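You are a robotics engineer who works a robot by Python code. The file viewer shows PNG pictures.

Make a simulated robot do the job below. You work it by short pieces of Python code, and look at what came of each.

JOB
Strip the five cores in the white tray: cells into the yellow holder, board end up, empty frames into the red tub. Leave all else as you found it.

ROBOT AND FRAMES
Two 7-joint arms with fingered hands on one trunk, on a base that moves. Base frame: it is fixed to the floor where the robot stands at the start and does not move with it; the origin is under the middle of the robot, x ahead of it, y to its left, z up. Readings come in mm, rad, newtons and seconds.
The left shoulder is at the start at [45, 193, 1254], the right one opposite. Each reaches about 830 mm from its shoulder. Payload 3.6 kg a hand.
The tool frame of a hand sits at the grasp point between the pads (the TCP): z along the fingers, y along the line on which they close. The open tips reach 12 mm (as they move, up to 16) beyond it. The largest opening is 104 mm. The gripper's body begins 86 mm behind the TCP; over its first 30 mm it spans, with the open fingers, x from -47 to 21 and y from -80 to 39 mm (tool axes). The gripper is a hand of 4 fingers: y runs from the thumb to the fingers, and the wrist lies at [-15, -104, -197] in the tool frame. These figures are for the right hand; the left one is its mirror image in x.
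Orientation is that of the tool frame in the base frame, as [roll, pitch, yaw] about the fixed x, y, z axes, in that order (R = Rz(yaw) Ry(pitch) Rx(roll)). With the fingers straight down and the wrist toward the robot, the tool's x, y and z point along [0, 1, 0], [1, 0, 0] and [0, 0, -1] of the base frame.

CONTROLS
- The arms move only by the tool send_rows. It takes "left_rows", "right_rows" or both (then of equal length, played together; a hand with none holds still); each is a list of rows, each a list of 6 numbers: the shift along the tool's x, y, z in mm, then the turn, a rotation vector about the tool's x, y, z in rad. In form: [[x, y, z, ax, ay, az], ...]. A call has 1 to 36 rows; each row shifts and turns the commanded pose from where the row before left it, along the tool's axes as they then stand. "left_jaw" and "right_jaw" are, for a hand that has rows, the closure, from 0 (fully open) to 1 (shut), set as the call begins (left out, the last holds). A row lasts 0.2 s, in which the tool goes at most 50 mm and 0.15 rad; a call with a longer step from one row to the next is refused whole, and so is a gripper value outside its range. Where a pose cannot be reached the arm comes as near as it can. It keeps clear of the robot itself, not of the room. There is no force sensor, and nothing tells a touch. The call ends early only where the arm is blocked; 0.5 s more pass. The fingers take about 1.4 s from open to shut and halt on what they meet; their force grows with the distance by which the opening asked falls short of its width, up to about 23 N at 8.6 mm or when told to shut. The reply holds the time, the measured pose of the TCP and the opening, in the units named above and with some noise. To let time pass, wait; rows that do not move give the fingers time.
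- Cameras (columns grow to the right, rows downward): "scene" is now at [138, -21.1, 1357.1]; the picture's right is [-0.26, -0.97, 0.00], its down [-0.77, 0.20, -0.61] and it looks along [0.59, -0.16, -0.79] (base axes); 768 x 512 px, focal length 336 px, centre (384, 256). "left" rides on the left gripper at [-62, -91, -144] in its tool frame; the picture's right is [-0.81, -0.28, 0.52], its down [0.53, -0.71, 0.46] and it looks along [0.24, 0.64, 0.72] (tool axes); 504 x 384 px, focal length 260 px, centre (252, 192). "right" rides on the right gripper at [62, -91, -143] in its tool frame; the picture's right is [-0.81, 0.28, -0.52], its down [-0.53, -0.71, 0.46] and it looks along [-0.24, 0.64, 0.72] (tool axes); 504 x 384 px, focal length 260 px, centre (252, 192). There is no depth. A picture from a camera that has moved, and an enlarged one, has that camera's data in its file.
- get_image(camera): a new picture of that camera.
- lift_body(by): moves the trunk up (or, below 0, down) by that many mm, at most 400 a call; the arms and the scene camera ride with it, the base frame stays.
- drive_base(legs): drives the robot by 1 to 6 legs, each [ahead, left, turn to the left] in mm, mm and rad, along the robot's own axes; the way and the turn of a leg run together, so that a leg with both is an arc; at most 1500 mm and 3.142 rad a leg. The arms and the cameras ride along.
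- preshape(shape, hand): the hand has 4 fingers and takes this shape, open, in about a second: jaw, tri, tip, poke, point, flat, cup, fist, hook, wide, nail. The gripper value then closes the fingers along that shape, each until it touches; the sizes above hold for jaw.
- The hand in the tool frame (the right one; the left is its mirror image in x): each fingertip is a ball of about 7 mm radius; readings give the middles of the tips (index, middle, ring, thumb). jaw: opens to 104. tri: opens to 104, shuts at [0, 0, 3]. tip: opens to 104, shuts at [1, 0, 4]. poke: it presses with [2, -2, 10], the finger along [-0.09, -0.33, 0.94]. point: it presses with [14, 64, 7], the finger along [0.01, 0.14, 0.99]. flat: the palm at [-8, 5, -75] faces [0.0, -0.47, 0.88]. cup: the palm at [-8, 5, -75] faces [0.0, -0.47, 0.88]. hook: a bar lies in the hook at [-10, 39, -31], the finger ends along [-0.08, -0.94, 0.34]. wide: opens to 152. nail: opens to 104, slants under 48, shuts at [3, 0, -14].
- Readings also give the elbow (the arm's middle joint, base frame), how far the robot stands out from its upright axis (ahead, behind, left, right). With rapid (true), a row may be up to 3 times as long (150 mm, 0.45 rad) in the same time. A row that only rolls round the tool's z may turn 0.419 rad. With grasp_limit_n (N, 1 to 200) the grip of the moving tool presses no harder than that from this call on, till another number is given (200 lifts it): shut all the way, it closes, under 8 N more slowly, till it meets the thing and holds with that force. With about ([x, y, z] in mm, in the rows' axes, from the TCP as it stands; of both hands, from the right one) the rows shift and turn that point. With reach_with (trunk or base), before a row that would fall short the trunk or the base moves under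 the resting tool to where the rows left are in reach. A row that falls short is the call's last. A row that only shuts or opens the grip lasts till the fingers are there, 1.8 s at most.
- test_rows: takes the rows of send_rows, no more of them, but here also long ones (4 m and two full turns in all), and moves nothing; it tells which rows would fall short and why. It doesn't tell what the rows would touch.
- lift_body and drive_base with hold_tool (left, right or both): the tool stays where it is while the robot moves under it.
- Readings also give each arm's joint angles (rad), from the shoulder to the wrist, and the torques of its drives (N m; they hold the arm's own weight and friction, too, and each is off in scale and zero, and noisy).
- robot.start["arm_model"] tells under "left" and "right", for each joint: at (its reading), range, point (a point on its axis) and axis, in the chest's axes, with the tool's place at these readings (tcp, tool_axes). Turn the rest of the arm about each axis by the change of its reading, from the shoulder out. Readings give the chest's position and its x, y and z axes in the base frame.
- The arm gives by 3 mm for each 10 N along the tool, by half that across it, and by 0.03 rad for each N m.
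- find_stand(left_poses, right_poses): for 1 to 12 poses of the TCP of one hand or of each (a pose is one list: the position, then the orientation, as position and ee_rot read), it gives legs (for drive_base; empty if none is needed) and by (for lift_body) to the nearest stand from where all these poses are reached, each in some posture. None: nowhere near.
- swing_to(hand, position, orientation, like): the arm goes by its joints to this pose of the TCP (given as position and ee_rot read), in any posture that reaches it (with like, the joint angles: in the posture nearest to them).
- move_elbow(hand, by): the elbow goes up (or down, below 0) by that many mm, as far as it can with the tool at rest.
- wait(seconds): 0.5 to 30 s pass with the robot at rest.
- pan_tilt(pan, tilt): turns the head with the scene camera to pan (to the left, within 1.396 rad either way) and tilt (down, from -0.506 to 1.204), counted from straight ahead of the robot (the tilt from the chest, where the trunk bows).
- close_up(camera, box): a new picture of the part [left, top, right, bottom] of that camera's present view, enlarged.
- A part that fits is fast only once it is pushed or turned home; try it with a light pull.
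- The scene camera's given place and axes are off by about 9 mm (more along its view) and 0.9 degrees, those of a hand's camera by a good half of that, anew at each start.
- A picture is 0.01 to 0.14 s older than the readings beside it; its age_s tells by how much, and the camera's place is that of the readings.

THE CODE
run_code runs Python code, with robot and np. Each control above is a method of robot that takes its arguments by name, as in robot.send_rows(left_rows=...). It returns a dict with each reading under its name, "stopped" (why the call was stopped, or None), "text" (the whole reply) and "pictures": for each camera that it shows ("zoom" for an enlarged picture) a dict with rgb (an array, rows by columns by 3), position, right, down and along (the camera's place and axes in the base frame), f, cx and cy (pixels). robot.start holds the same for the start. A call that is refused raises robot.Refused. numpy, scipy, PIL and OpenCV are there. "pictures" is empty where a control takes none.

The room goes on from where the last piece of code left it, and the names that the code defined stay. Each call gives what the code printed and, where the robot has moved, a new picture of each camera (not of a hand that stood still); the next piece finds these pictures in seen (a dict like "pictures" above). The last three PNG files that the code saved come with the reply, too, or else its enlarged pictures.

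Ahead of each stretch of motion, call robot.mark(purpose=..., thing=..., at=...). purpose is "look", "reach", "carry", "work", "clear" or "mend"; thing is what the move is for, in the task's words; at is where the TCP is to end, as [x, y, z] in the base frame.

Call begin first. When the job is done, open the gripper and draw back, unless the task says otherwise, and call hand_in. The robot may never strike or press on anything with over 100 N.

Request:
begin()

```text
The code runs in /workdir/runs/start0.
clock: 0.0
left_position: [454.8, 112.5, 985.3]
left_ee_rot: [3.141, 0.0, 1.571]
left_gripper_width: 103.8
left_shape: jaw
left_fingertips: [[-6.2, 58.2, 2.9], [11.0, 59.0, 4.5], [27.8, 60.2, -0.4], [-0.3, -59.2, 1.7]]
left_joint angles: [0.698, 0.178, -0.351, 2.22, 0.068, -1.895, 0.408]
left_joint torques: [11.01, -0.32, 2.86, 4.96, -0.2, 0.55, -0.18]
left_elbow: [180.0, 237.6, 974.0]
right_position: [377.3, -185.4, 952.3]
right_ee_rot: [3.142, 0.0, 1.57]
right_gripper_width: 103.8
right_shape: jaw
right_fingertips: [[6.0, 57.5, 3.6], [-11.6, 58.9, 3.7], [-28.4, 59.1, 0.4], [-0.1, -58.9, 1.4]]
right_joint angles: [0.337, 0.265, -0.093, 2.48, 0.159, -1.806, 0.272]
right_joint torques: [5.06, 2.65, 1.87, 4.16, 0.02, 0.88, 0.01]
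right_elbow: [74.7, -273.0, 952.2]
trunk travel left (down, up): [-479.0, 57.0]
robot x, y, heading: [-5.2, -0.4, 0.004]
stands out: [530.0, 260.0, 300.0, 330.0]
chest position: [25.6, 0.7, 1260.7]
chest axes: [[0.9452, 0.0, -0.3264], [0.0, 1.0, 0.0], [0.3264, 0.0, 0.9452]]
head pan, tilt: [-0.258, 0.916]
at 0 s; pictures: scene, right, left
```

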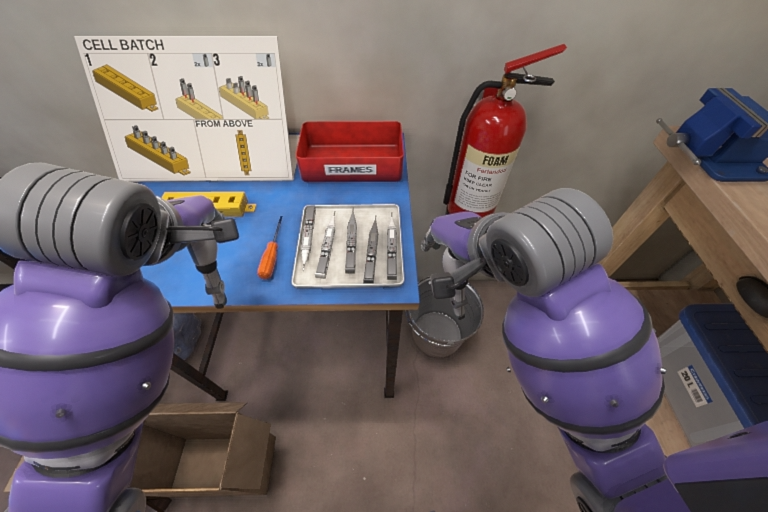

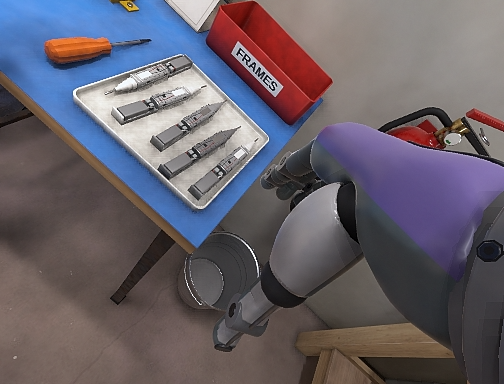

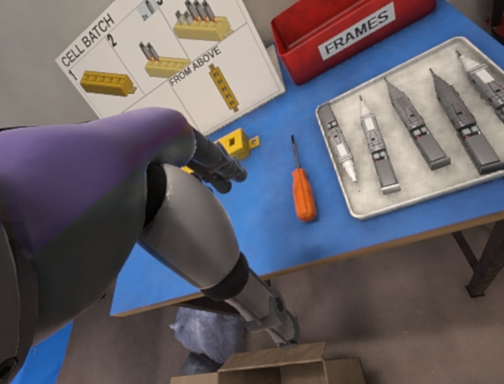

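```python
print(robot.start.keys())
print(robot.start["arm_model"])
from PIL import Image
def save(p,name):
    Image.fromarray(p['rgb']).save(name)
r=robot.close_up(camera="scene",box=[280,190,420,300]); save(r['pictures']['zoom'],'a.png'); print(r['text']); print({k:v for k,v in r['pictures']['zoom'].items() if k!='rgb'}, r['pictures']['zoom']['rgb'].shape)
r=robot.close_up(camera="scene",box=[65,25,305,190]); save(r['pictures']['zoom'],'b.png')
r=robot.close_up(camera="left",box=[305,25,504,225]); save(r['pictures']['zoom'],'c.png')
```

```text
dict_keys(['stopped', 'text', 'clock', 'left_position', 'left_ee_rot', 'left_gripper_width', 'left_shape', 'left_fingertips', 'left_joint angles', 'left_joint torques', 'left_elbow', 'right_position', 'right_ee_rot', 'right_gripper_width', 'right_shape', 'right_fingertips', 'right_joint angles', 'right_joint torques', 'right_elbow', 'trunk travel left (down, up)', 'robot x, y, heading', 'stands out', 'chest position', 'chest axes', 'head pan, tilt', 'pictures', 'arm_model'])
{'left': {'at': [0.69883, 0.17802, -0.35116, 2.22006, 0.06859, -1.8956, 0.40876], 'range': [[-1.15192, 2.96706], [-0.40143, 2.56563], [-2.56563, 2.56563], [0.03491, 2.51327], [-2.86234, 2.86234], [-2.00713, 2.00713], [-3.00197, 3.00197]], 'point': [[20.0, 124.6, 0.0], [20.0, 192.6, 0.0], [79.3, 209.2, -70.5], [239.7, 238.0, -218.8], [288.1, 201.4, -143.6], [331.4, 127.6, 32.6], [377.0, 127.6, 1.9]], 'axis': [[0.0, -1.0, 0.0], [0.7656, 0.0, 0.6433], [-0.6332, -0.177, 0.7535], [-0.1564, -0.9242, -0.3485], [-0.221, 0.3767, -0.8996], [-0.222, -0.9176, -0.3297], [-0.8295, 0.0, 0.5585]], 'slides': [False, False, False, False, False, False, False], 'tcp': [494.5, 112.6, -119.8], 'tool_axes': [[0.0, 1.0, 0.0], [0.9453, 0.0, 0.3263], [0.3263, 0.0, -0.9453]]}, 'right':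 {'at': [0.33667, 0.26599, -0.09215, 2.48081, 0.15952, -1.80554, 0.27279], 'range': [[-1.15192, 2.96706], [-0.40143, 2.56563], [-2.56563, 2.56563], [0.03491, 2.51327], [-2.86234, 2.86234], [-2.00713, 2.00713], [-3.00197, 3.00197]], 'point': [[20.0, -124.6, 0.0], [20.0, -192.6, 0.0], [49.8, -217.2, -85.2], [147.1, -272.0, -275.2], [205.0, -250.5, -200.9], [269.7, -199.2, -23.3], [315.3, -199.2, -54.0]], 'axis': [[0.0, -1.0, 0.0], [-0.9439, 0.0, -0.3303], [0.3187, -0.2628, -0.9107], [0.0005, -0.9607, 0.2774], [0.3301, 0.262, 0.9069], [0.1505, -0.963, 0.2235], [0.8295, 0.0, -0.5585]], 'slides': [False, False, False, False, False, False, False], 'tcp': [432.8, -184.2, -175.6], 'tool_axes': [[0.0, 1.0, 0.0], [0.9452, 0.0, 0.3264], [0.3264, 0.0, -0.9452]]}}
4.66 times; it has an f, cx and cy of its own
{'position': array([ 138. ,  -21.1, 1357.1]), 'right': array([-0.256 , -0.9667,  0.    ]), 'down': array([-0.7673,  0.2032, -0.6082]), 'along': array([ 0.5879, -0.1557, -0.7938]), 'f': 1562.7, 'cx': 542.3, 'cy': 307.2, 'age_s': 0.072} (512, 768, 3)
at 0 s; pictures: a.png, b.png, c.png
```

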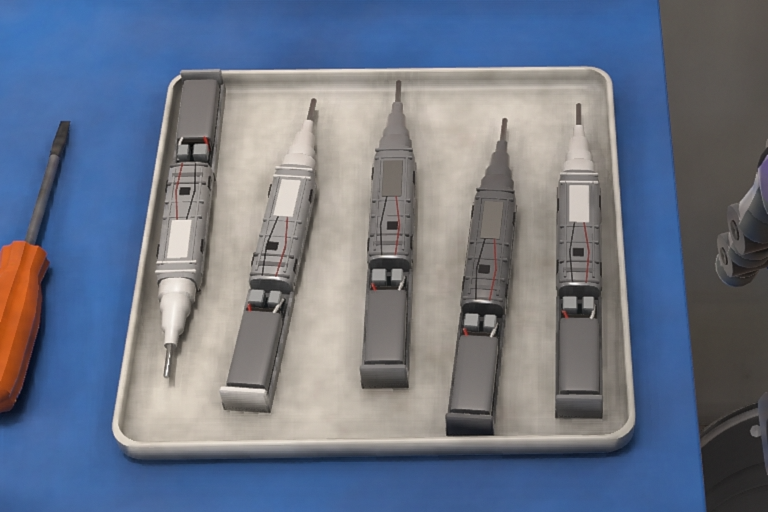

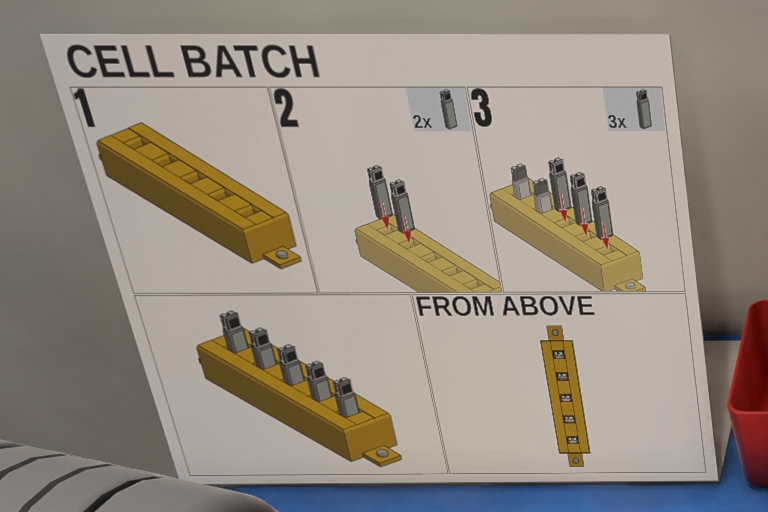

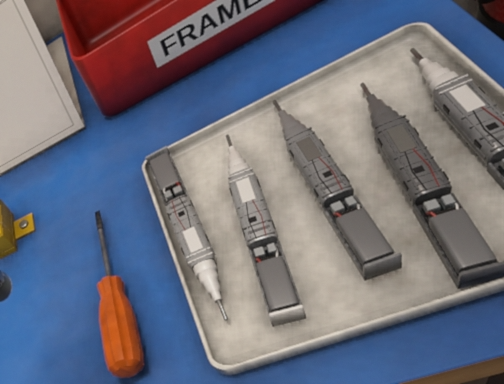

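```python
r=robot.close_up(camera="scene",box=[310,238,406,290]); save(r['pictures']['zoom'],'a.png'); print(r['text'])
r=robot.close_up(camera="right",box=[135,95,255,210]); save(r['pictures']['zoom'],'b.png'); print(r['text'])
r=robot.close_up(camera="left",box=[400,110,504,190]); save(r['pictures']['zoom'],'c.png'); print(r['text'])
```

```text
8.00 times; it has an f, cx and cy of its own
3.34 times; it has an f, cx and cy of its own
4.80 times; it has an f, cx and cy of its own
at 0 s; pictures: a.png, b.png, c.png
```

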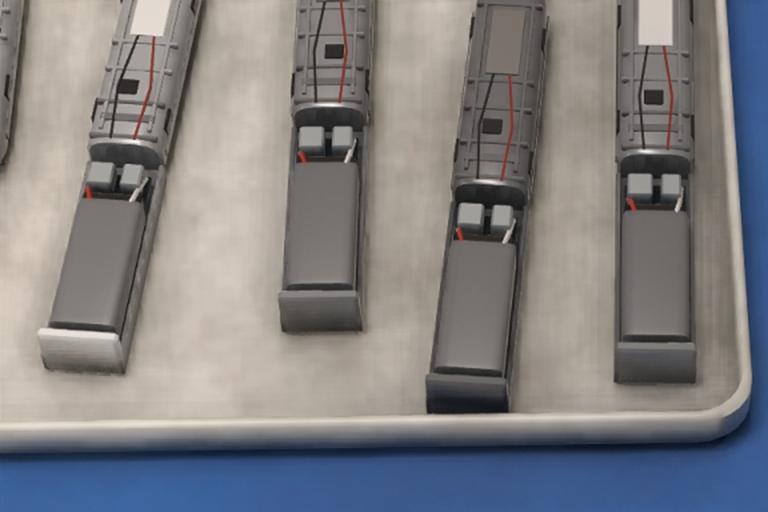

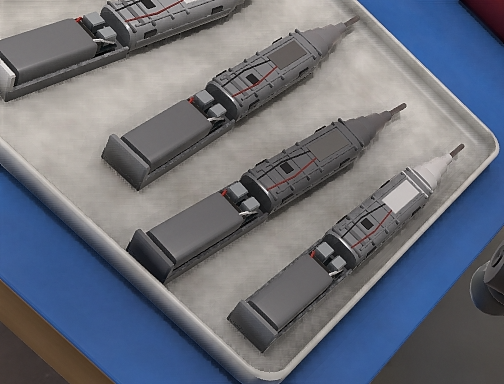

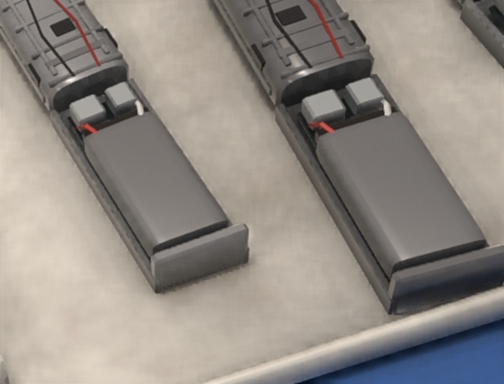

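```python
r=robot.close_up(camera="scene",box=[160,48,285,125]); save(r['pictures']['zoom'],'a.png'); print(r['text'])
r=robot.close_up(camera="scene",box=[110,115,270,182]); save(r['pictures']['zoom'],'b.png'); print(r['text'])
r=robot.close_up(camera="scene",box=[150,175,270,235]); save(r['pictures']['zoom'],'c.png'); print(r['text'])
```

```text
6.14 times; it has an f, cx and cy of its own
4.80 times; it has an f, cx and cy of its own
6.40 times; it has an f, cx and cy of its own
at 0 s; pictures: a.png, b.png, c.png
```

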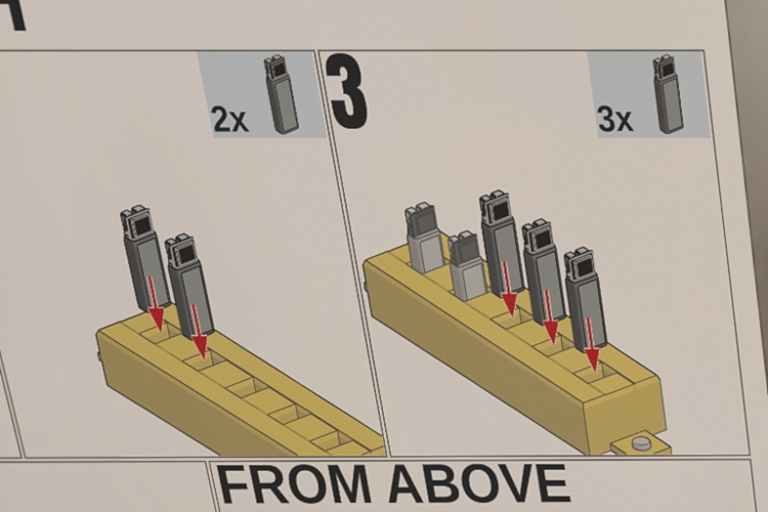

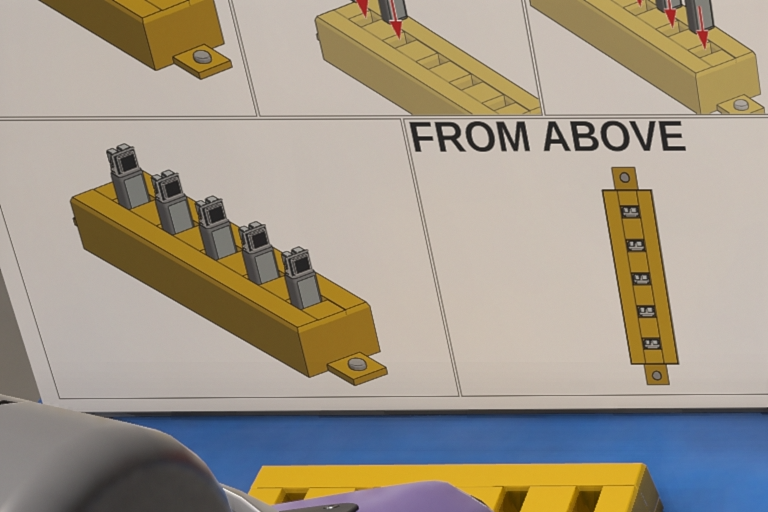

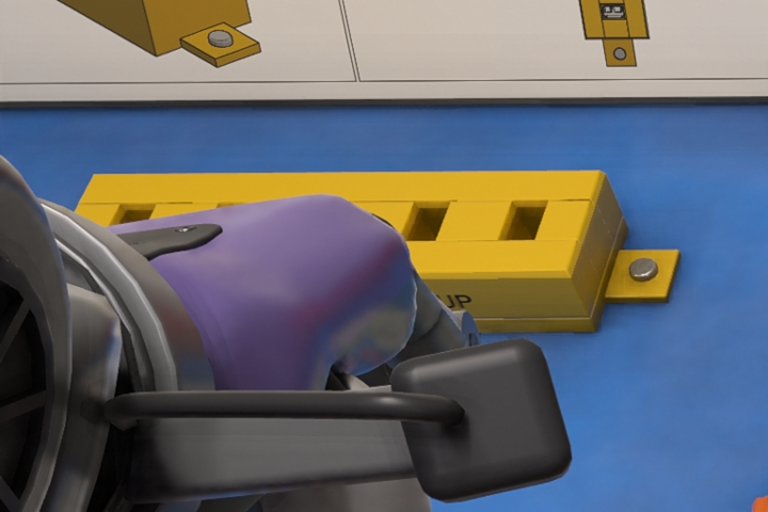

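```python
from scipy.spatial.transform import Rotation as Rot
import cv2, pickle
np.set_printoptions(precision=2,suppress=True,linewidth=150)
def ray(p,u,v):
    d=np.array(p['along'])+np.array(p['right'])*(u-p['cx'])/p['f']+np.array(p['down'])*(v-p['cy'])/p['f']
    return np.array(p['position'],float),d/np.linalg.norm(d)
def hit(p,u,v,z):
    o,d=ray(p,u,v); return o+d*(z-o[2])/d[2]
def proj(p,X):
    X=np.array(X,float)-np.array(p['position']); z=X@np.array(p['along'])
    return np.stack([p['cx']+p['f']*(X@np.array(p['right']))/z,p['cy']+p['f']*(X@np.array(p['down']))/z],-1)
def tri(obs):
    A=np.zeros((3,3));b=np.zeros(3);R=[]
    for p,u,v in obs:
        o,d=ray(p,u,v);M=np.eye(3)-np.outer(d,d);A+=M;b+=M@o;R.append((M,o))
    X=np.linalg.solve(A,b)
    return X,[round(float(np.linalg.norm(M@(X-o))),1) for M,o in R]
def zoom(cam,box,name=None):
    r=robot.close_up(camera=cam,box=[int(b) for b in box]); p=r['pictures']['zoom']
    if name: save(p,name)
    return p
S0=zoom('scene',[280,190,420,300],'a.png')
R0=zoom('right',[65,40,285,215],'b.png')
L0=zoom('left',[305,25,504,225],'c.png')
for p in (S0,R0,L0): print({k:v for k,v in p.items() if k!='rgb'})
```

```text
{'position': array([ 138. ,  -21.1, 1357.1]), 'right': array([-0.26, -0.97,  0.  ]), 'down': array([-0.77,  0.2 , -0.61]), 'along': array([ 0.59, -0.16, -0.79]), 'f': 1562.7, 'cx': 542.3, 'cy': 307.2, 'age_s': 0.072}
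{'position': array([ 286.1, -121.1, 1097. ]), 'right': array([ 0.27, -0.81,  0.52]), 'down': array([-0.71, -0.53, -0.46]), 'along': array([ 0.65, -0.24, -0.72]), 'f': 570.7, 'cx': 421.0, 'cy': 333.5, 'age_s': 0.071}
{'position': array([ 363.4,   51.4, 1129.1]), 'right': array([-0.28, -0.81, -0.52]), 'down': array([-0.71,  0.53, -0.46]), 'along': array([ 0.65,  0.24, -0.72]), 'f': 499.4, 'cx': 20.2, 'cy': 320.6, 'age_s': 0.086}
at 0 s; pictures: a.png, b.png, c.png
```

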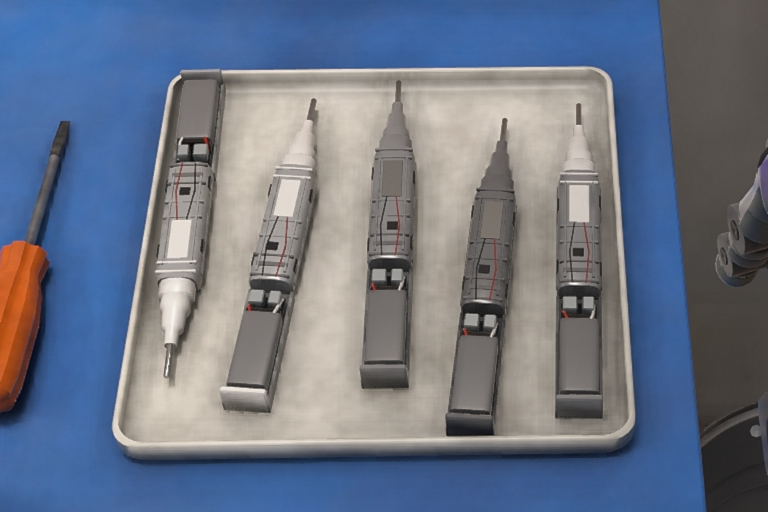

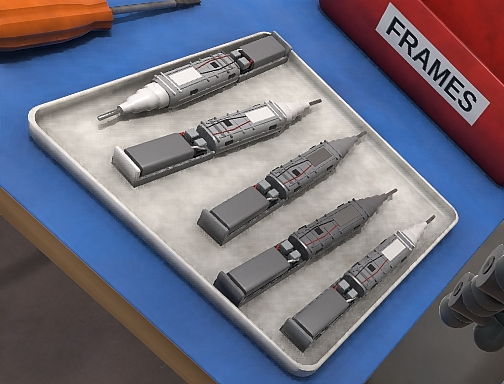

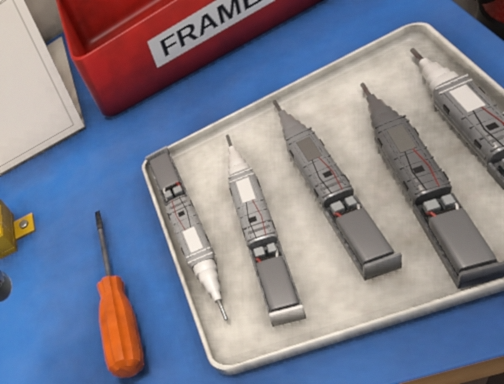

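```python
pts={
't1':[(167,376),(98,118),(227,321)],
't2':[(314,99),(321,100),(228,136)],
't3':[(399,81),(365,131),(275,101)],
't4':[(505,119),(396,189),(363,84)],
't5':[(579,104),(434,216),(413,49)],
'c1':[(184,191),(216,65),(181,213)],
'c2':[(273,245),(229,124),(253,218)],
'c3':[(392,225),(289,176),(327,174)],
'c4':[(484,269),(311,237),(420,169)],
'c5':[(578,252),(371,267),None],
'sd':[(65,122),(199,1),(98,211)],
}
for k,v in pts.items():
    obs=[(p,*q) for p,q in zip((S0,R0,L0),v) if q]
    print(k,tri(obs), [tri([obs[i],obs[j]])[0] for i in range(len(obs)) for j in range(i)])
```

```text
t1 (array([546.59,  25.64, 808.7 ]), [10.4, 4.5, 6.2]) [array([579.55,  39.82, 769.84]), array([507.4 ,  27.84, 869.09]), array([543.71,  19.81, 810.57])]
t2 (array([689.47, -63.14, 813.92]), [10.7, 5.9, 4.9]) [array([737.25, -58.79, 774.6 ]), array([640.34, -49.89, 862.66]), array([690.47, -68.75, 811.67])]
t3 (array([ 686.76, -104.39,  818.04]), [10.0, 6.2, 4.2]) [array([ 735.45, -104.71,  777.58]), array([648.65, -89.44, 856.44]), array([ 690.02, -110.35,  813.96])]
t4 (array([ 646.51, -147.34,  820.68]), [9.6, 6.9, 3.2]) [array([ 695.63, -153.5 ,  775.9 ]), array([ 619.86, -131.41,  850.86]), array([ 652.43, -154.79,  814.02])]
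t5 (array([ 645.72, -183.19,  822.23]), [9.1, 7.2, 2.8]) [array([ 689.77, -192.75,  781.68]), array([ 623.89, -167.11,  847.6 ]), array([ 653.43, -192.  ,  814.07])]
c1 (array([646.05,   4.77, 814.74]), [11.0, 4.9, 6.3]) [array([686.03,  16.27, 778.45]), array([579.76,  10.78, 887.42]), array([643.52,  -1.08, 816.08])]
c2 (array([599.86, -29.99, 818.35]), [10.9, 5.6, 5.8]) [array([644.82, -20.59, 772.29]), array([555.99, -19.71, 873.77]), array([599.71, -35.68, 817.26])]
c3 (array([592.74, -81.83, 821.84]), [9.8, 6.9, 5.7]) [array([648.15, -78.86, 762.75]), array([563.42, -69.08, 862.39]), array([593.97, -87.25, 818.11])]
c4 (array([ 555.21, -115.46,  824.65]), [9.9, 8.1, 5.7]) [array([ 626.01, -120.  ,  740.83]), array([ 535.32, -101.67,  857.82]), array([ 558.05, -122.07,  818.37])]
c5 (array([ 610.39, -168.34,  763.08]), [5.4, 5.4]) [array([ 610.39, -168.34,  763.08])]
sd (array([727.01,  58.29, 793.22]), [10.7, 3.5, 7.4]) [array([764.08,  72.23, 763.85]), array([613.9 ,  51.46, 899.91]), array([718.65,  51.21, 798.74])]
at 0 s; pictures: none, as the robot has not moved
```

```python
S=robot.start['pictures']['scene']
for n,(u,v,z) in dict(tab_fr=(419,303,800),tab_fl=(170,307,800),tab_br=(404,133,800),leg_fr=(389,396,0),leg2=(222,398,0),box1=(268,493,0),box2=(275,435,0),box3=(140,410,200),box4=(245,403,200),bucket=(437,335,0),
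   hold_r=(243,216,800),hold_tr=(244,191.5,835),hold_tl=(164,192,835),tub1=(301,180,800),tub2=(401,180,800),tub3=(297,152,880),tub4=(404,152,880),tub5=(402,122,880),tub6=(303,122,880),card1=(118,181,800),card2=(290,180,800),
   bench=(657,135,900),bench2=(768,270,900),bin=(680,315,300),bin2=(750,425,300)).items():
    print(n,hit(S,u,v,z))
print(S['right'],S['down'],S['along'])
```

```text
tab_fr [ 425.62 -165.64  800.  ]
tab_fl [536.89 287.82 800.  ]
tab_br [ 971.07 -301.86  800.  ]
leg_fr [ 480.17 -131.69    0.  ]
leg2 [637.52 491.18   0.  ]
box1 [287.4  335.93   0.  ]
box2 [455.87 302.4    0.  ]
box3 [593.13 669.35 200.  ]
box4 [528.64 342.96 200.  ]
bucket [ 669.46 -398.43   -0.  ]
hold_r [745.7  153.54 800.  ]
hold_tr [787.47 139.64 835.  ]
hold_tl [832.71 317.1  835.  ]
tub1 [838.43  10.58 800.  ]
tub2 [ 773.67 -233.93  800.  ]
tub3 [840.95   4.02 880.  ]
tub4 [ 776.64 -238.81  880.  ]
tub5 [ 900.33 -271.02  880.  ]
tub6 [965.7  -24.18 880.  ]
card1 [952.73 457.23 800.  ]
card2 [845.55  37.47 800.  ]
bench [ 660.1  -828.64  900.  ]
bench2 [ 284.79 -720.29  900.  ]
bin [  404.79 -1162.32   300.  ]
bin2 [   63.54 -1085.29   300.  ]
[-0.26 -0.97  0.  ] [-0.77  0.2  -0.61] [ 0.59 -0.16 -0.79]
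at 0 s; pictures: none, as the robot has not moved
```

```python
A=zoom('scene',[325,200,385,280],'a.png')
B=zoom('right',[105,85,175,135],'b.png')
C=zoom('right',[180,145,250,205],'c.png')
for p in (A,B,C): print(p['f'],p['rgb'].shape)
```

```text
2148.7 (512, 768, 3)
1872.8 (384, 504, 3)
1664.7 (384, 504, 3)
at 0 s; pictures: a.png, b.png, c.png
```

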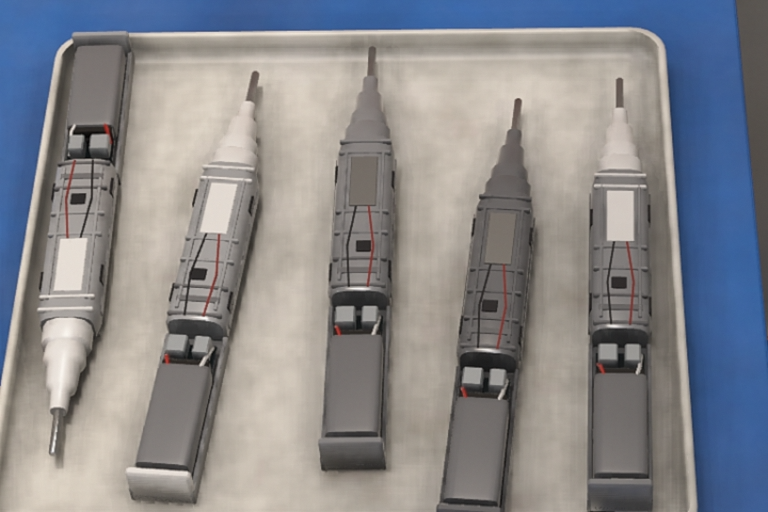

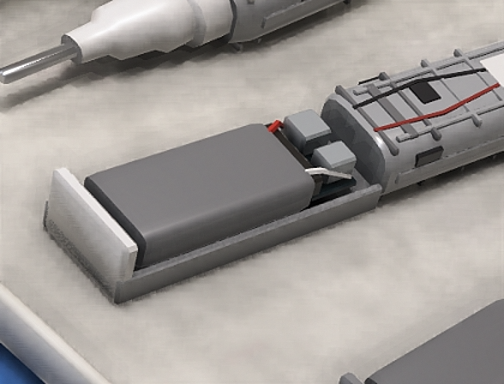

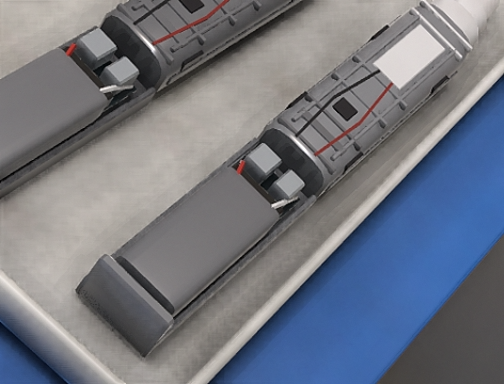

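```python
def dist(a,b): return float(np.linalg.norm(a-b))
z=816
a=hit(B,88,178,z);b=hit(B,262,123,z);c=hit(B,312,178,z);d=hit(B,143,233,z)
print(a,b,c,d,dist(a,b),dist(c,d),dist(a,d),dist(b,c))
# heights via vertical lines
def vert(p,u0,v0,z0,u1,v1):
    P=hit(p,u0,v0,z0); zs=np.arange(z0-40,z0+40,0.1); Q=np.array([[P[0],P[1],zz] for zz in zs]); e=np.linalg.norm(proj(p,Q)-[u1,v1],axis=1); i=e.argmin(); return P,zs[i]-z0,e[i]
print(vert(B,116,303,802,132,249)); print(vert(B,116,303,802,119,283))
print(hit(B,116,303,802),hit(B,377,208,802),hit(B,44,230,802))
for n,(u,v,z) in dict(endL=(319,438,819),endR=(385,438,819),cellL=(324,428,816),cellR=(381,428,816),cellFL=(328,336,816),cellFR=(383,336,816),board=(358,305,816),body0=(360,290,819),body1=(367,143,819),bodyL=(332,240,811),bodyR=(394,240,811),tip=(372,47,811)).items(): print(n,hit(A,u,v,z))
H=zoom('scene',[150,175,270,235])
for n,(u,v) in dict(s5a=(512,201),s5b=(547,201),s5c=(534,240),s5d=(499,240),s4a=(415,202),s4b=(449,202),s4c=(435,240),s1a=(122,204),s1b=(157,204),tl=(94,174),tr=(601,170),br=(568,277)).items(): print(n,hit(H,u,v,828))
print(vert(H,596,331,800,570,278))
```

```text
[530.28  -5.56 816.  ] [566.09 -17.91 816.  ] [561.33 -31.24 816.  ] [526.49 -18.46 816.  ] 37.876325936292055 37.109354680362664 13.444883323613556 14.146657594635348
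(array([520.93, -19.18, 802.  ]), np.float64(15.000000000012506), np.float64(2.863404733257684))
(array([520.93, -19.18, 802.  ]), np.float64(5.5000000000103455), np.float64(1.8791132609031698))
[520.93 -19.18 802.  ] [578.29 -39.47 802.  ] [526.22  -1.82 802.  ]
endL [526.47 -44.45 819.  ]
endR [521.29 -64.03 819.  ]
cellL [531.97 -46.79 816.  ]
cellR [527.46 -63.85 816.  ]
cellFL [567.25 -54.85 816.  ]
cellFR [562.75 -71.86 816.  ]
board [577.29 -66.65 816.  ]
body0 [580.81 -68.26 819.  ]
body1 [643.89 -83.46 819.  ]
bodyL [610.98 -64.2  811.  ]
bodyR [605.67 -84.23 811.  ]
tip [697.25 -95.59 811.  ]
s5a [787.2  173.04 828.  ]
s5b [783.98 160.89 828.  ]
s5c [764.35 165.25 828.  ]
s5d [767.52 177.21 828.  ]
s4a [795.57 206.69 828.  ]
s4b [792.45 194.89 828.  ]
s4c [773.31 199.07 828.  ]
s1a [821.38 308.21 828.  ]
s1b [818.16 296.08 828.  ]
tl [840.89 319.95 828.  ]
tr [795.98 141.97 828.  ]
br [742.17 153.67 828.  ]
(array([743.25, 153.25, 800.  ]), np.float64(26.600000000015143), np.float64(0.6522850382528677))
at 0 s; pictures: 017_zoom.png
```

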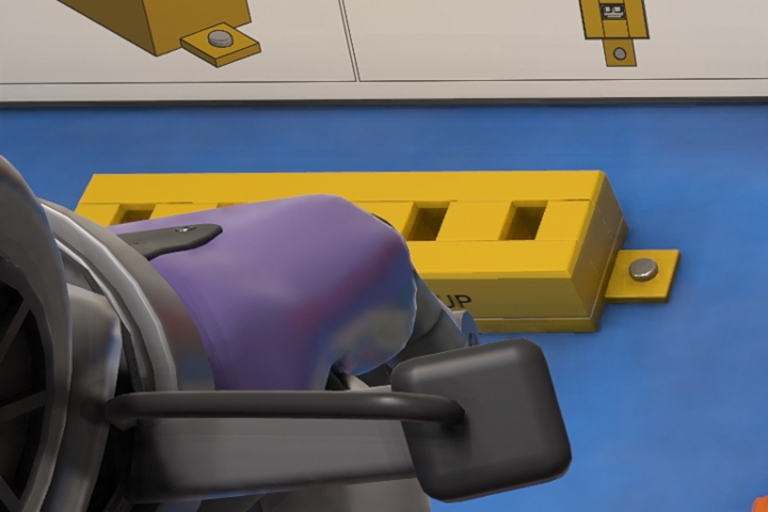

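```python
from scipy.optimize import least_squares
AM=robot.start['arm_model']
def rv(v): return Rot.from_rotvec(v).as_matrix()
def fk_chest(h,q,full=False):
    m=AM[h]; R=np.eye(3); t=np.zeros(3); P=[];Ax=[]
    for i in range(7):
        p=np.array(m['point'][i]); a=np.array(m['axis'][i]); a=a/np.linalg.norm(a)
        P.append(R@p+t); Ax.append(R@a)
        Ri=rv(a*(q[i]-m['at'][i])); t=R@(p-Ri@p)+t; R=R@Ri
    T=np.array(m['tool_axes']).T
    U,_,V=np.linalg.svd(T); T=U@V
    if full: return R@np.array(m['tcp'])+t,R@T,np.array(P),np.array(Ax)
    return R@np.array(m['tcp'])+t,R@T
ST=robot.start
def chest(st): return np.array(st['chest position']),np.array(st['chest axes']).T
def eul(e): return Rot.from_euler('xyz',e).as_matrix()
cp,cR=chest(ST)
for h in ('left','right'):
    p,R=fk_chest(h,ST[h+'_joint angles']); print(cR@p+cp,ST[h+'_position'],cR@R, eul(ST[h+'_ee_rot']))
def ik(h,p,R,cp,cR,q0,w=0.02):
    pc=cR.T@(p-cp); Rc=cR.T@R; rg=np.array(AM[h]['range']); q=np.clip(np.array(q0,float),rg[:,0]+1e-3,rg[:,1]-1e-3); mid=rg.mean(1); half=(rg[:,1]-rg[:,0])/2
    for it in range(120):
        pp,RR,P,Ax=fk_chest(h,q,True)
        e=np.r_[(pc-pp)/300,Rot.from_matrix(Rc@RR.T).as_rotvec()]
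        J=np.vstack([np.cross(Ax,pp-P).T/300,Ax.T])
        s=(q-mid)/half; W=np.diag(1/(1+30*s**8))
        Jp=W@J.T@np.linalg.inv(J@W@J.T+1e-4*np.eye(6))
        dq=Jp@e+(np.eye(7)-Jp@J)@(-w*s**7*10)*(it<90)
        n=np.abs(dq).max()
        if n>0.3: dq*=0.3/n
        q=np.clip(q+dq,rg[:,0],rg[:,1])
        if n<1e-4: break
    pp,RR,P,Ax=fk_chest(h,q,True)
    err=np.linalg.norm(pc-pp)+300*np.linalg.norm(Rot.from_matrix(Rc@RR.T).as_rotvec())
    return q,err,float(np.minimum(q-rg[:,0],rg[:,1]-q).min()),cR@P[3]+cp
def RYZ(y,z):
    y=np.array(y,float);z=np.array(z,float);z/=np.linalg.norm(z);y=y-z*(y@z);y/=np.linalg.norm(y);return np.stack([np.cross(y,z),y,z],1)
# work in the table frame: robot at (bx,by), square to the table
d2r=np.pi/180
for bx,by in ((100,60),(160,60),(160,120)):
    cpp=np.array([bx+31,by,1260.7]); print('stand',bx,by)
    for nm,P in (('c2',[560,115,813]),('c5',[555,-10,813])):
      for th in (0,30,45):
        R=RYZ([0,-1,0],[-np.sin(th*d2r),0,-np.cos(th*d2r)])
        q,e,m,el=ik('left',np.array(P),R,cpp,cR,ST['left_joint angles']); print(nm,th,q,round(e,1),round(m,2),el)
    for nm,P in (('s1',[716,487,835]),('s5',[716,348,835])):
      for ph in (-60,-45,45):
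        R=RYZ([1,0,0],[0,-np.sin(ph*d2r),-np.cos(ph*d2r)])
        q,e,m,el=ik('left',np.array(P),R,cpp,cR,ST['left_joint angles']); print(nm,ph,q,round(e,1),round(m,2),el)
```

```text
[453.85 113.42 985.79] [454.8, 112.5, 985.3] [[ 0.  1. -0.]
 [ 1. -0.  0.]
 [ 0. -0. -1.]] [[-0.  1.  0.]
 [ 1.  0.  0.]
 [ 0.  0. -1.]]
[ 377.35 -183.15  953.21] [377.3, -185.4, 952.3] [[-0.  1. -0.]
 [ 1.  0.  0.]
 [ 0. -0. -1.]] [[ 0.  1. -0.]
 [ 1. -0.  0.]
 [ 0. -0. -1.]]
stand 100 60
c2 0 [ 0.95  0.48 -0.85  1.43  1.29 -1.2  -1.03] 0.0 0.8 [ 332.28  375.85 1031.13]
c2 30 [ 1.33  0.21 -1.24  0.57  1.88 -1.47 -1.22] 0.0 0.54 [ 415.68  289.22 1092.25]
c2 45 [ 1.4   0.02 -1.5   0.15  2.2  -1.69 -1.3 ] 44.9 0.11 [ 424.81  229.92 1105.49]
c5 0 [ 1.03  0.21 -0.99  1.31  1.14 -1.13 -0.84] 0.0 0.61 [ 361.3   294.4  1026.67]
c5 30 [ 1.39 -0.18 -1.31  0.19  1.92 -1.4  -1.25] 5.1 0.15 [ 416.19  169.91 1111.16]
c5 45 [ 1.39 -0.21 -1.34  0.06  2.05 -1.59 -1.19] 58.7 0.02 [ 413.21  158.59 1112.65]
s1 -60 [ 0.94  0.41 -0.6   0.96 -0.56 -1.02  0.33] 0.0 0.81 [ 336.22  362.28 1027.34]
s1 -45 [ 0.88  0.41 -0.35  1.08 -0.32 -0.96  0.11] 0.0 0.82 [ 324.55  369.02 1021.48]
s1 45 [ 1.26  0.55  0.78  0.18  0.65 -1.24 -0.81] 68.7 0.15 [ 366.91  432.32 1117.02]
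s5 -60 [ 0.99  0.21 -0.78  0.96 -0.6  -1.28  0.41] 0.0 0.61 [ 355.65  297.09 1022.04]
s5 -45 [ 0.93  0.27 -0.61  1.15 -0.41 -1.22  0.31] 0.0 0.67 [ 341.48  318.94 1015.23]
s5 45 [ 1.12  0.35  0.4   0.45  0.97 -1.16 -0.6 ] 0.0 0.41 [ 374.84  369.55 1069.99]
stand 160 60
c2 0 [ 0.8   0.57 -0.83  1.7   1.21 -1.19 -0.9 ] 0.0 0.81 [ 351.34  403.06 1018.48]
c2 30 [ 1.18  0.44 -1.21  1.12  1.81 -1.35 -0.97] 0.0 0.65 [ 436.98  362.08 1068.04]
c2 45 [ 1.28  0.22 -1.34  0.6   2.04 -1.58 -1.11] 0.0 0.43 [ 466.15  294.26 1078.68]
c5 0 [ 0.89  0.29 -0.98  1.59  1.01 -1.16 -0.69] 0.0 0.69 [ 385.96  317.79 1003.27]
c5 30 [ 1.19  0.15 -1.2   0.98  1.69 -1.29 -0.84] 0.0 0.55 [ 452.51  271.91 1056.78]
c5 45 [ 1.31 -0.16 -1.3   0.23  1.97 -1.53 -1.12] 4.0 0.19 [ 466.18  175.63 1091.1 ]
s1 -60 [ 0.71  0.51 -0.52  1.31 -0.55 -1.15  0.28] 0.0 0.86 [ 336.17  392.34 1003.72]
s1 -45 [ 0.65  0.49 -0.29  1.41 -0.3  -1.08  0.11] 0.0 0.89 [324.47 392.95 998.49]
s1 45 [ 1.13  0.55  0.8   0.33  0.71 -1.39 -0.81] 26.8 0.3 [ 407.12  432.36 1089.88]
s5 -60 [ 0.7   0.18 -0.49  1.32 -0.82 -1.3   0.21] 0.0 0.58 [344.88 293.85 974.39]
s5 -45 [ 0.68  0.24 -0.41  1.47 -0.54 -1.29  0.18] 0.0 0.64 [338.96 316.15 975.78]
s5 45 [ 0.75  0.4   0.24  1.01  1.2  -1.2  -0.33] 0.0 0.8 [ 350.41  380.   1004.72]
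stand 160 120
c2 0 [ 0.84  0.43 -0.9   1.66  1.11 -1.18 -0.8 ] 0.0 0.82 [ 369.16  422.99 1007.91]
c2 30 [ 1.18  0.31 -1.2   1.06  1.75 -1.32 -0.9 ] 0.0 0.68 [ 446.45  380.86 1060.31]
c2 45 [ 1.28  0.06 -1.3   0.47  1.98 -1.56 -1.08] 0.0 0.44 [ 469.42  304.12 1078.75]
c5 0 [ 1.    0.16 -1.14  1.46  1.01 -1.07 -0.59] 0.0 0.57 [ 412.89  337.51 1016.75]
c5 30 [ 1.25 -0.03 -1.31  0.78  1.76 -1.22 -0.86] 0.0 0.37 [ 462.24  275.75 1072.06]
c5 45 [ 1.33 -0.31 -1.46  0.1   2.14 -1.49 -1.11] 25.3 0.07 [ 454.3   190.15 1100.97]
s1 -60 [ 0.71  0.39 -0.54  1.34 -0.64 -1.24  0.26] 0.0 0.76 [341.37 418.14 990.02]
s1 -45 [ 0.67  0.42 -0.38  1.46 -0.38 -1.19  0.17] 0.0 0.81 [331.22 430.2  990.26]
s1 45 [ 0.97  0.51  0.33  0.57  1.19 -1.28 -0.62] 0.0 0.53 [ 390.67  473.85 1055.37]
s5 -60 [ 0.74  0.07 -0.57  1.24 -0.88 -1.38  0.26] 0.0 0.47 [356.47 318.09 977.25]
s5 -45 [ 0.71  0.12 -0.47  1.43 -0.64 -1.35  0.21] 0.0 0.52 [347.66 337.62 973.83]
s5 45 [ 0.67  0.32  0.17  1.19  1.12 -1.14 -0.19] 0.0 0.72 [335.14 414.86 985.74]
at 0 s; pictures: none, as the robot has not moved
```

```python
robot.mark(purpose="look",thing="floor and table in front of the robot",at=list(ST['left_position']))
r=robot.pan_tilt(pan=0.22,tilt=1.1); print(r['text'])
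```

```text
clock: 1.3
left_position: [454.8, 112.5, 985.3]
left_ee_rot: [3.141, 0.0, 1.571]
left_gripper_width: 103.8
left_shape: jaw
left_fingertips: [[-6.2, 58.2, 2.9], [11.0, 59.0, 4.5], [27.8, 60.2, -0.4], [-0.3, -59.2, 1.7]]
left_joint angles: [0.698, 0.178, -0.351, 2.22, 0.068, -1.895, 0.408]
left_joint torques: [11.26, -0.24, 2.93, 5.14, -0.16, 0.49, -0.15]
left_elbow: [180.0, 237.6, 974.0]
right_position: [377.3, -185.4, 952.3]
right_ee_rot: [3.142, 0.0, 1.57]
right_gripper_width: 103.8
right_shape: jaw
right_fingertips: [[6.0, 57.5, 3.6], [-11.6, 58.9, 3.7], [-28.4, 59.1, 0.4], [-0.1, -58.9, 1.4]]
right_joint angles: [0.337, 0.265, -0.093, 2.48, 0.159, -1.806, 0.272]
right_joint torques: [5.02, 2.85, 1.77, 4.18, 0.04, 0.87, 0.02]
right_elbow: [74.7, -273.0, 952.2]
trunk travel left (down, up): [-479.0, 57.0]
robot x, y, heading: [-5.2, -0.4, 0.004]
stands out: [530.0, 260.0, 300.0, 330.0]
chest position: [25.6, 0.7, 1260.7]
chest axes: [[0.9452, 0.0, -0.3264], [0.0, 1.0, 0.0], [0.3264, 0.0, 0.9452]]
head pan, tilt: [0.222, 1.1]
at 1 s; pictures: scene
```

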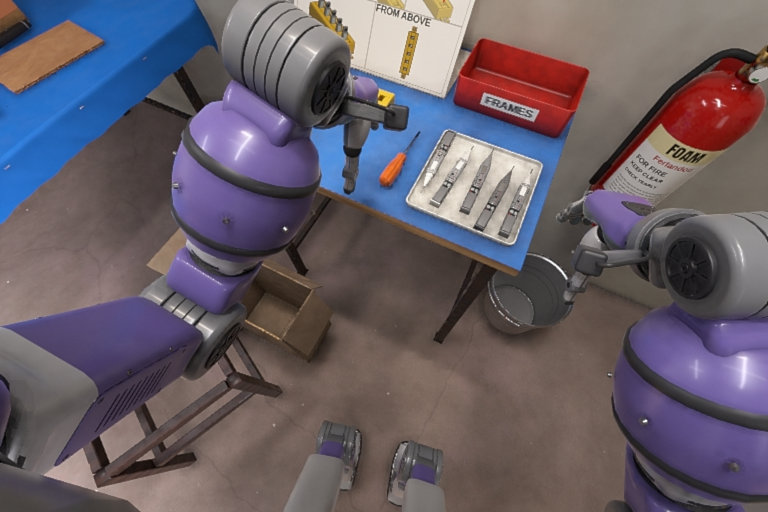

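```python
S1=seen['scene']; print({k:v for k,v in S1.items() if k!='rgb'})
yawT=-0.241
def toT(P): c,s=np.cos(yawT),np.sin(yawT); return np.array([c*P[0]+s*P[1],-s*P[0]+c*P[1],P[2]])
def frT(P): c,s=np.cos(yawT),np.sin(yawT); return np.array([c*P[0]-s*P[1],s*P[0]+c*P[1],P[2]])
for n,(u,v,z) in dict(toeL=(340,423,30),footL_out=(317,445,30),toeR=(418,443,30),footR_out=(443,465,30),kneeL=(322,457,450),box1=(309,362,0),box2=(331,323,0),boxflap=(333,312,150),boxflap2=(308,360,150),trest1=(280,393,0),trest2=(195,460,0),trest3=(97,483,0),trest4=(235,380,150),leg=(437,342,0),leg2=(302,274,0),tabfr=(519,272,800),tabf=(320,187,800),tabL=(0,222,800),tabL2=(215,48,800)).items():
    P=hit(S1,u,v,z);print(n,P,toT(P))
z=zoom('scene',[60,230,460,512],'a.png')
```

```text
{'position': array([ 125.6,   15.1, 1343.2]), 'right': array([ 0.22, -0.98,  0.  ]), 'down': array([-0.87, -0.2 , -0.45]), 'along': array([ 0.44,  0.1 , -0.89]), 'f': 335.7, 'cx': 384.0, 'cy': 256.0, 'age_s': 0.086}
toeL [103.3  167.99  30.  ] [ 60.22 187.79  30.  ]
footL_out [ 21.41 225.93  30.  ] [-33.14 224.51  30.  ]
toeR [ 102.79 -109.24   30.  ] [125.89 -81.56  30.  ]
footR_out [  57.85 -201.72   30.  ] [ 104.32 -182.09   30.  ]
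kneeL [ 34.34 139.98 450.  ] [ -0.06 144.13 450.  ]
box1 [279.9  347.01   0.  ] [188.99 403.78   0.  ]
box2 [446.05 308.37   0.  ] [359.56 405.92   0.  ]
boxflap [451.42 280.35 150.  ] [371.46 379.99 150.  ]
boxflap2 [268.27 315.42 150.  ] [185.23 370.33 150.  ]
trest1 [150.05 416.77   0.  ] [ 46.24 440.54   0.  ]
trest2 [-115.52  625.15    0.  ] [-261.39  579.51    0.  ]
trest3 [-247.8   913.71    0.  ] [-458.72  828.16    0.  ]
trest4 [152.54 533.75 150.  ] [ 20.74 554.74 150.  ]
leg [ 464.5  -124.59    0.  ] [480.82 -10.13   0.  ]
leg2 [627.68 495.04   0.  ] [491.39 630.54   0.  ]
tabfr [ 416.6  -164.82  800.  ] [443.9  -60.63 800.  ]
tabf [519.94 236.61 800.  ] [448.44 353.87 800.  ]
tabL [305.42 808.76 800.  ] [103.57 858.28 800.  ]
tabL2 [900.71 648.3  800.  ] [719.95 844.54 800.  ]
at 1 s; pictures: a.png
```

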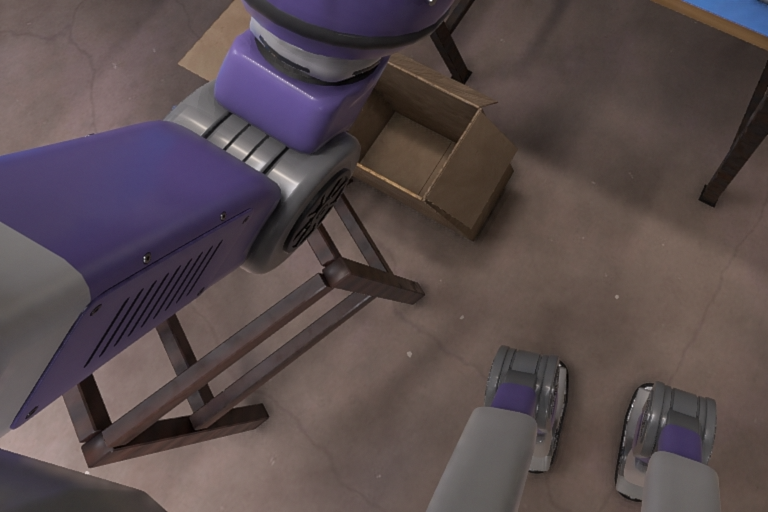

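```python
import itertools,time
def Cmat(a,n):
    a=np.array(a,float);a/=np.linalg.norm(a);n=np.array(n,float);n=n-a*(n@a);n/=np.linalg.norm(n);return np.stack([a,np.cross(n,a),n],1)
def Lrel(th): return RYZ([0,-1,0],[-np.sin(th*d2r),0,-np.cos(th*d2r)])
bx,by=200,100
cpp=np.array([bx+31,by,1260.7])
for nm,P in (('c2',[560,115,813]),('c5',[555,-10,813])):
    q,e,m,el=ik('left',np.array(P),Lrel(20),cpp,cR,ST['left_joint angles']); print(nm,q,round(e,1),round(m,2),el)
    if nm=='c2': qpick=q
for nm,P in (('s1',[716,487,840]),('s5',[716,348,840])):
  for ph in (-70,45):
    R=RYZ([1,0,0],[0,-np.sin(ph*d2r),-np.cos(ph*d2r)])
    q,e,m,el=ik('left',np.array(P),R,cpp,cR,ST['left_joint angles']); print(nm,ph,q,round(e,1),round(m,2),el)
    if ph<0: qins=q; Rins=R
res=[]
t0=time.time()
rng=np.random.default_rng(0)
Rs=Rot.random(500,random_state=1).as_matrix()
for C in Rs:
    n=C[:,2]
    if n[1]<0.2: continue
    for P in (np.array([620,130,1030.]),):
        RL=C@Lrel(20)
        ang=np.linalg.norm(Rot.from_matrix(RL@Lrel(20).T).as_rotvec())+np.linalg.norm(Rot.from_matrix(RL@Rins.T).as_rotvec())
        if ang>4.8: continue
        qL,eL,mL,elL=ik('left',P,RL,cpp,cR,qpick)
        if eL>1 or mL<0.15: continue
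        for s in (1,-1):
            RR=C@RYZ([0,s,0],[0,0,1])
            qR,eR,mR,elR=ik('right',P+C[:,0]*40,RR,cpp,cR,ST['right_joint angles'])
            if eR>1 or mR<0.15: continue
            res.append((ang,C,s,qL,qR,mL,mR,elL,elR))
    if time.time()-t0>50: break
res.sort(key=lambda x:x[0])
for x in res[:25]: print(round(x[0],2),'a',x[1][:,0],'n',x[1][:,2],x[2],x[3],x[4],round(x[5],2),round(x[6],2),x[7][2].round(),x[8][2].round())
```

```text
c2 [ 1.    0.5  -1.1   1.52  1.51 -1.22 -0.76] 0.0 0.78 [ 438.3   420.46 1038.88]
c5 [ 1.05  0.19 -1.17  1.34  1.37 -1.17 -0.61] 0.0 0.59 [ 464.    324.33 1027.56]
s1 -70 [ 0.56  0.39 -0.47  1.43 -0.86 -1.26  0.22] 0.0 0.75 [342.21 398.91 974.22]
s1 45 [ 0.76  0.61  0.22  0.8   1.42 -1.28 -0.52] 0.0 0.73 [ 380.15  476.95 1036.8 ]
s5 -70 [ 0.59  0.06 -0.51  1.34 -1.12 -1.38  0.19] 0.0 0.46 [354.91 296.38 958.95]
s5 45 [ 0.53  0.39  0.19  1.35  1.2  -1.16 -0.15] 0.0 0.79 [334.36 415.15 978.41]
3.19 a [ 0.91 -0.21  0.36] n [-0.19  0.57  0.8 ] 1 [ 1.16  0.6  -0.77  1.6   2.04 -1.44 -1.25] [ 0.58  0.05 -0.15  1.33  2.03 -1.38  1.1 ] 0.57 0.46 1089.0 959.0
3.29 a [ 0.5  -0.48  0.72] n [-0.64  0.36  0.68] 1 [ 1.48  0.77 -1.16  2.05  1.61 -1.19 -1.22] [ 0.84 -0.01 -0.22  0.83  2.32 -1.74  0.23] 0.46 0.27 1165.0 996.0
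3.32 a [ 0.59  0.43 -0.68] n [0.67 0.21 0.71] 1 [ 1.28  0.54 -0.94  1.32  2.09 -1.51  0.  ] [ 1.17  0.41 -1.89  1.33 -2.18 -1.4   1.11] 0.5 0.61 1105.0 1048.0
3.32 a [ 0.59  0.43 -0.68] n [0.67 0.21 0.71] -1 [ 1.28  0.54 -0.94  1.32  2.09 -1.51  0.  ] [ 0.53 -0.12 -1.04  1.16  1.18  1.55  0.93] 0.5 0.28 1105.0 957.0
3.35 a [ 0.88 -0.48  0.02] n [0.19 0.38 0.91] 1 [ 1.53  0.43 -1.23  1.16  2.32 -1.7  -1.28] [ 0.32 -0.05 -0.12  1.52  2.13 -1.08  1.18] 0.31 0.35 1156.0 942.0
3.37 a [0.41 0.5  0.76] n [-0.89  0.4   0.22] 1 [ 0.33  0.66 -0.33  2.2   1.69 -0.56 -1.66] [ 1.36  0.21 -1.01  0.85  2.26 -1.7   0.59] 0.31 0.3 1003.0 1107.0
3.54 a [ 0.37 -0.52  0.77] n [-0.64  0.47  0.61] 1 [ 1.43  0.79 -1.12  2.06  1.63 -1.18 -1.41] [ 0.76 -0.   -0.16  1.    2.26 -1.65  0.18] 0.45 0.36 1158.0 983.0
3.61 a [ 0.64 -0.4   0.66] n [-0.32  0.63  0.7 ] 1 [ 1.28  0.66 -0.91  1.69  2.02 -1.42 -1.6 ] [ 0.53  0.03 -0.1   1.42  2.03 -1.31  0.7 ] 0.59 0.43 1117.0 954.0
3.74 a [ 0.82 -0.26  0.51] n [-0.14  0.77  0.62] 1 [ 1.14  0.54 -0.74  1.45  2.19 -1.57 -1.62] [ 0.49  0.16 -0.17  1.64  1.82 -1.14  1.19] 0.44 0.56 1078.0 954.0
3.82 a [ 0.43  0.39 -0.81] n [0.51 0.64 0.58] 1 [ 0.78  0.47 -0.37  1.56  1.92 -1.35  0.08] [ 0.6   0.33 -0.61  1.37 -0.63  1.23 -0.79] 0.65 0.73 1010.0 971.0
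3.82 a [-0.11  0.58  0.81] n [-0.94  0.21 -0.28] 1 [ 0.5   0.9  -0.91  2.11  0.66  0.42 -1.11] [ 1.53  0.29 -1.2   1.13  2.14 -1.57  0.38] 0.4 0.44 1048.0 1152.0
3.98 a [-0.24  0.51  0.82] n [-0.88  0.23 -0.41] 1 [ 0.54  0.9  -0.95  2.07  0.56  0.49 -1.18] [ 1.48  0.36 -1.12  1.3   2.05 -1.48  0.33] 0.45 0.52 1049.0 1142.0
4.01 a [0.03 0.76 0.65] n [-0.92  0.28 -0.28] 1 [ 0.12 -0.1   0.11  1.95  1.95 -1.16 -2.52] [ 1.59  0.3  -1.28  1.17  2.09 -1.53  0.66] 0.3 0.48 944.0 1169.0
4.02 a [-0.04  0.73 -0.68] n [0.15 0.68 0.72] -1 [ 0.73  0.93 -0.68  2.21  1.1  -0.65  1.27] [ 0.13 -0.22 -0.2   1.52  2.4  -0.81 -0.35] 0.3 0.18 1078.0 951.0
4.03 a [ 0.58  0.45 -0.68] n [-0.08  0.86  0.5 ] 1 [ 0.35  0.23 -0.02  1.86  1.8  -1.06 -0.35] [ 1.09  0.27 -0.85  0.92  2.33 -1.74  2.15] 0.63 0.27 951.0 1044.0
4.03 a [ 0.58  0.45 -0.68] n [-0.08  0.86  0.5 ] -1 [ 0.35  0.23 -0.02  1.86  1.8  -1.06 -0.35] [ 0.48 -0.21 -0.01  1.09  2.39 -1.35 -0.99] 0.63 0.19 951.0 957.0
4.1 a [ 0.29  0.62 -0.73] n [-0.21  0.78  0.59] -1 [ 0.75  1.04 -1.02  2.15  1.73  0.16  0.24] [ 0.46 -0.19 -0.06  1.1   2.35 -1.32 -0.65] 0.36 0.21 1097.0 954.0
4.14 a [ 0.38  0.7  -0.61] n [-0.5   0.71  0.5 ] -1 [ 0.1   0.36 -0.2   2.14  1.68 -0.36 -0.46] [ 0.87 -0.17 -0.08  0.48  2.35 -1.79 -0.89] 0.37 0.22 961.0 1005.0
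4.16 a [0.76 0.52 0.4 ] n [-0.58  0.82  0.03] 1 [ 0.47  0.13  0.03  1.6   2.12 -1.49 -1.83] [ 1.25  0.48 -0.92  1.44  1.89 -1.35  1.46] 0.52 0.66 952.0 1093.0
4.18 a [ 0.47 -0.83  0.3 ] n [0.14 0.41 0.9 ] 1 [ 1.81  0.31 -1.65  1.1   2.43 -1.81 -1.88] [ 0.17 -0.15 -0.11  1.63  2.29 -0.87  0.48] 0.2 0.26 1224.0 945.0
4.19 a [-0.12 -0.01  0.99] n [-0.69  0.72 -0.07] 1 [ 0.48  0.51 -0.21  2.12  1.61 -1.21 -2.34] [ 0.8   0.29 -0.36  1.54  1.93 -1.35  0.2 ] 0.39 0.65 986.0 997.0
4.19 a [-0.66 -0.32  0.68] n [-0.75  0.28 -0.6 ] 1 [ 0.58  0.87 -1.1   2.31 -0.98 -0.48 -0.57] [ 1.29  0.36 -0.91  1.24  2.24 -1.63 -0.66] 0.21 0.38 1043.0 1096.0
4.22 a [-0.35  0.94  0.02] n [0.87 0.31 0.39] 1 [ 1.74  0.65 -1.51  1.57  1.99 -1.43  1.52] [ 0.43  0.1  -0.91  1.39  0.42  1.32 -0.52] 0.58 0.5 1212.0 944.0
4.23 a [ 0.98  0.17 -0.08] n [-0.15  0.96  0.22] 1 [ 0.64  0.17 -0.08  1.34  2.22 -1.59 -1.31] [ 1.01  0.52 -0.74  1.56  1.86 -1.27  2.02] 0.41 0.73 970.0 1049.0
4.23 a [ 0.98  0.17 -0.08] n [-0.15  0.96  0.22] -1 [ 0.64  0.17 -0.08  1.34  2.22 -1.59 -1.31] [ 0.86 -0.09 -0.07  0.71  2.38 -1.79 -1.7 ] 0.41 0.22 970.0 1000.0
at 1 s; pictures: none, as the robot has not moved
```

```python
def leg_to(st,x,y,h):
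    x0,y0,h0=st['robot x, y, heading']; ph=h-h0; a=h0+ph/2; k=np.sinc(ph/2/np.pi)
    dx,dy=x-x0,y-y0
    return [float((np.cos(a)*dx+np.sin(a)*dy)/k),float((-np.sin(a)*dx+np.cos(a)*dy)/k),float(ph)]
G=frT([195,95,0]); lg=leg_to(r if 'robot x, y, heading' in r else ST,G[0],G[1],yawT); print(G,lg)
robot.mark(purpose="reach",thing="cores in the white tray",at=[float(v) for v in frT([655,208,985])])
st=robot.drive_base(legs=[lg]); print(st['text'])
```

```text
[212.04  45.71   0.  ] [210.7901786263445, 71.65131509138004, -0.245]
clock: 3.4
left_position: [686.0, 43.5, 986.2]
left_ee_rot: [-3.139, 0.0, 1.323]
left_gripper_width: 103.8
left_shape: jaw
left_fingertips: [[-6.2, 58.2, 2.9], [11.0, 59.0, 4.5], [27.8, 60.2, -0.4], [-0.3, -59.2, 1.7]]
left_joint angles: [0.698, 0.178, -0.351, 2.22, 0.068, -1.895, 0.408]
left_joint torques: [10.6, 0.4, 3.31, 4.55, -0.13, 0.57, -0.19]
left_elbow: [453.7, 229.8, 975.1]
right_position: [538.4, -226.0, 952.6]
right_ee_rot: [3.141, -0.001, 1.323]
right_gripper_width: 103.8
right_shape: jaw
right_fingertips: [[6.0, 57.5, 3.6], [-11.6, 58.9, 3.7], [-28.4, 59.1, 0.4], [-0.1, -58.9, 1.4]]
right_joint angles: [0.337, 0.265, -0.093, 2.48, 0.159, -1.806, 0.272]
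right_joint torques: [5.0, 2.83, 1.67, 4.08, 0.03, 0.83, 0.01]
right_elbow: [223.0, -240.2, 951.3]
trunk travel left (down, up): [-479.0, 57.0]
robot x, y, heading: [220.2, 45.5, -0.247]
stands out: [531.0, 260.0, 300.0, 330.0]
chest position: [244.3, 38.0, 1259.8]
chest axes: [[0.9164, -0.2312, -0.3268], [0.2446, 0.9696, -0.0001], [0.3169, -0.0799, 0.9451]]
head pan, tilt: [0.222, 1.1]
at 3 s; pictures: scene, right, left
```

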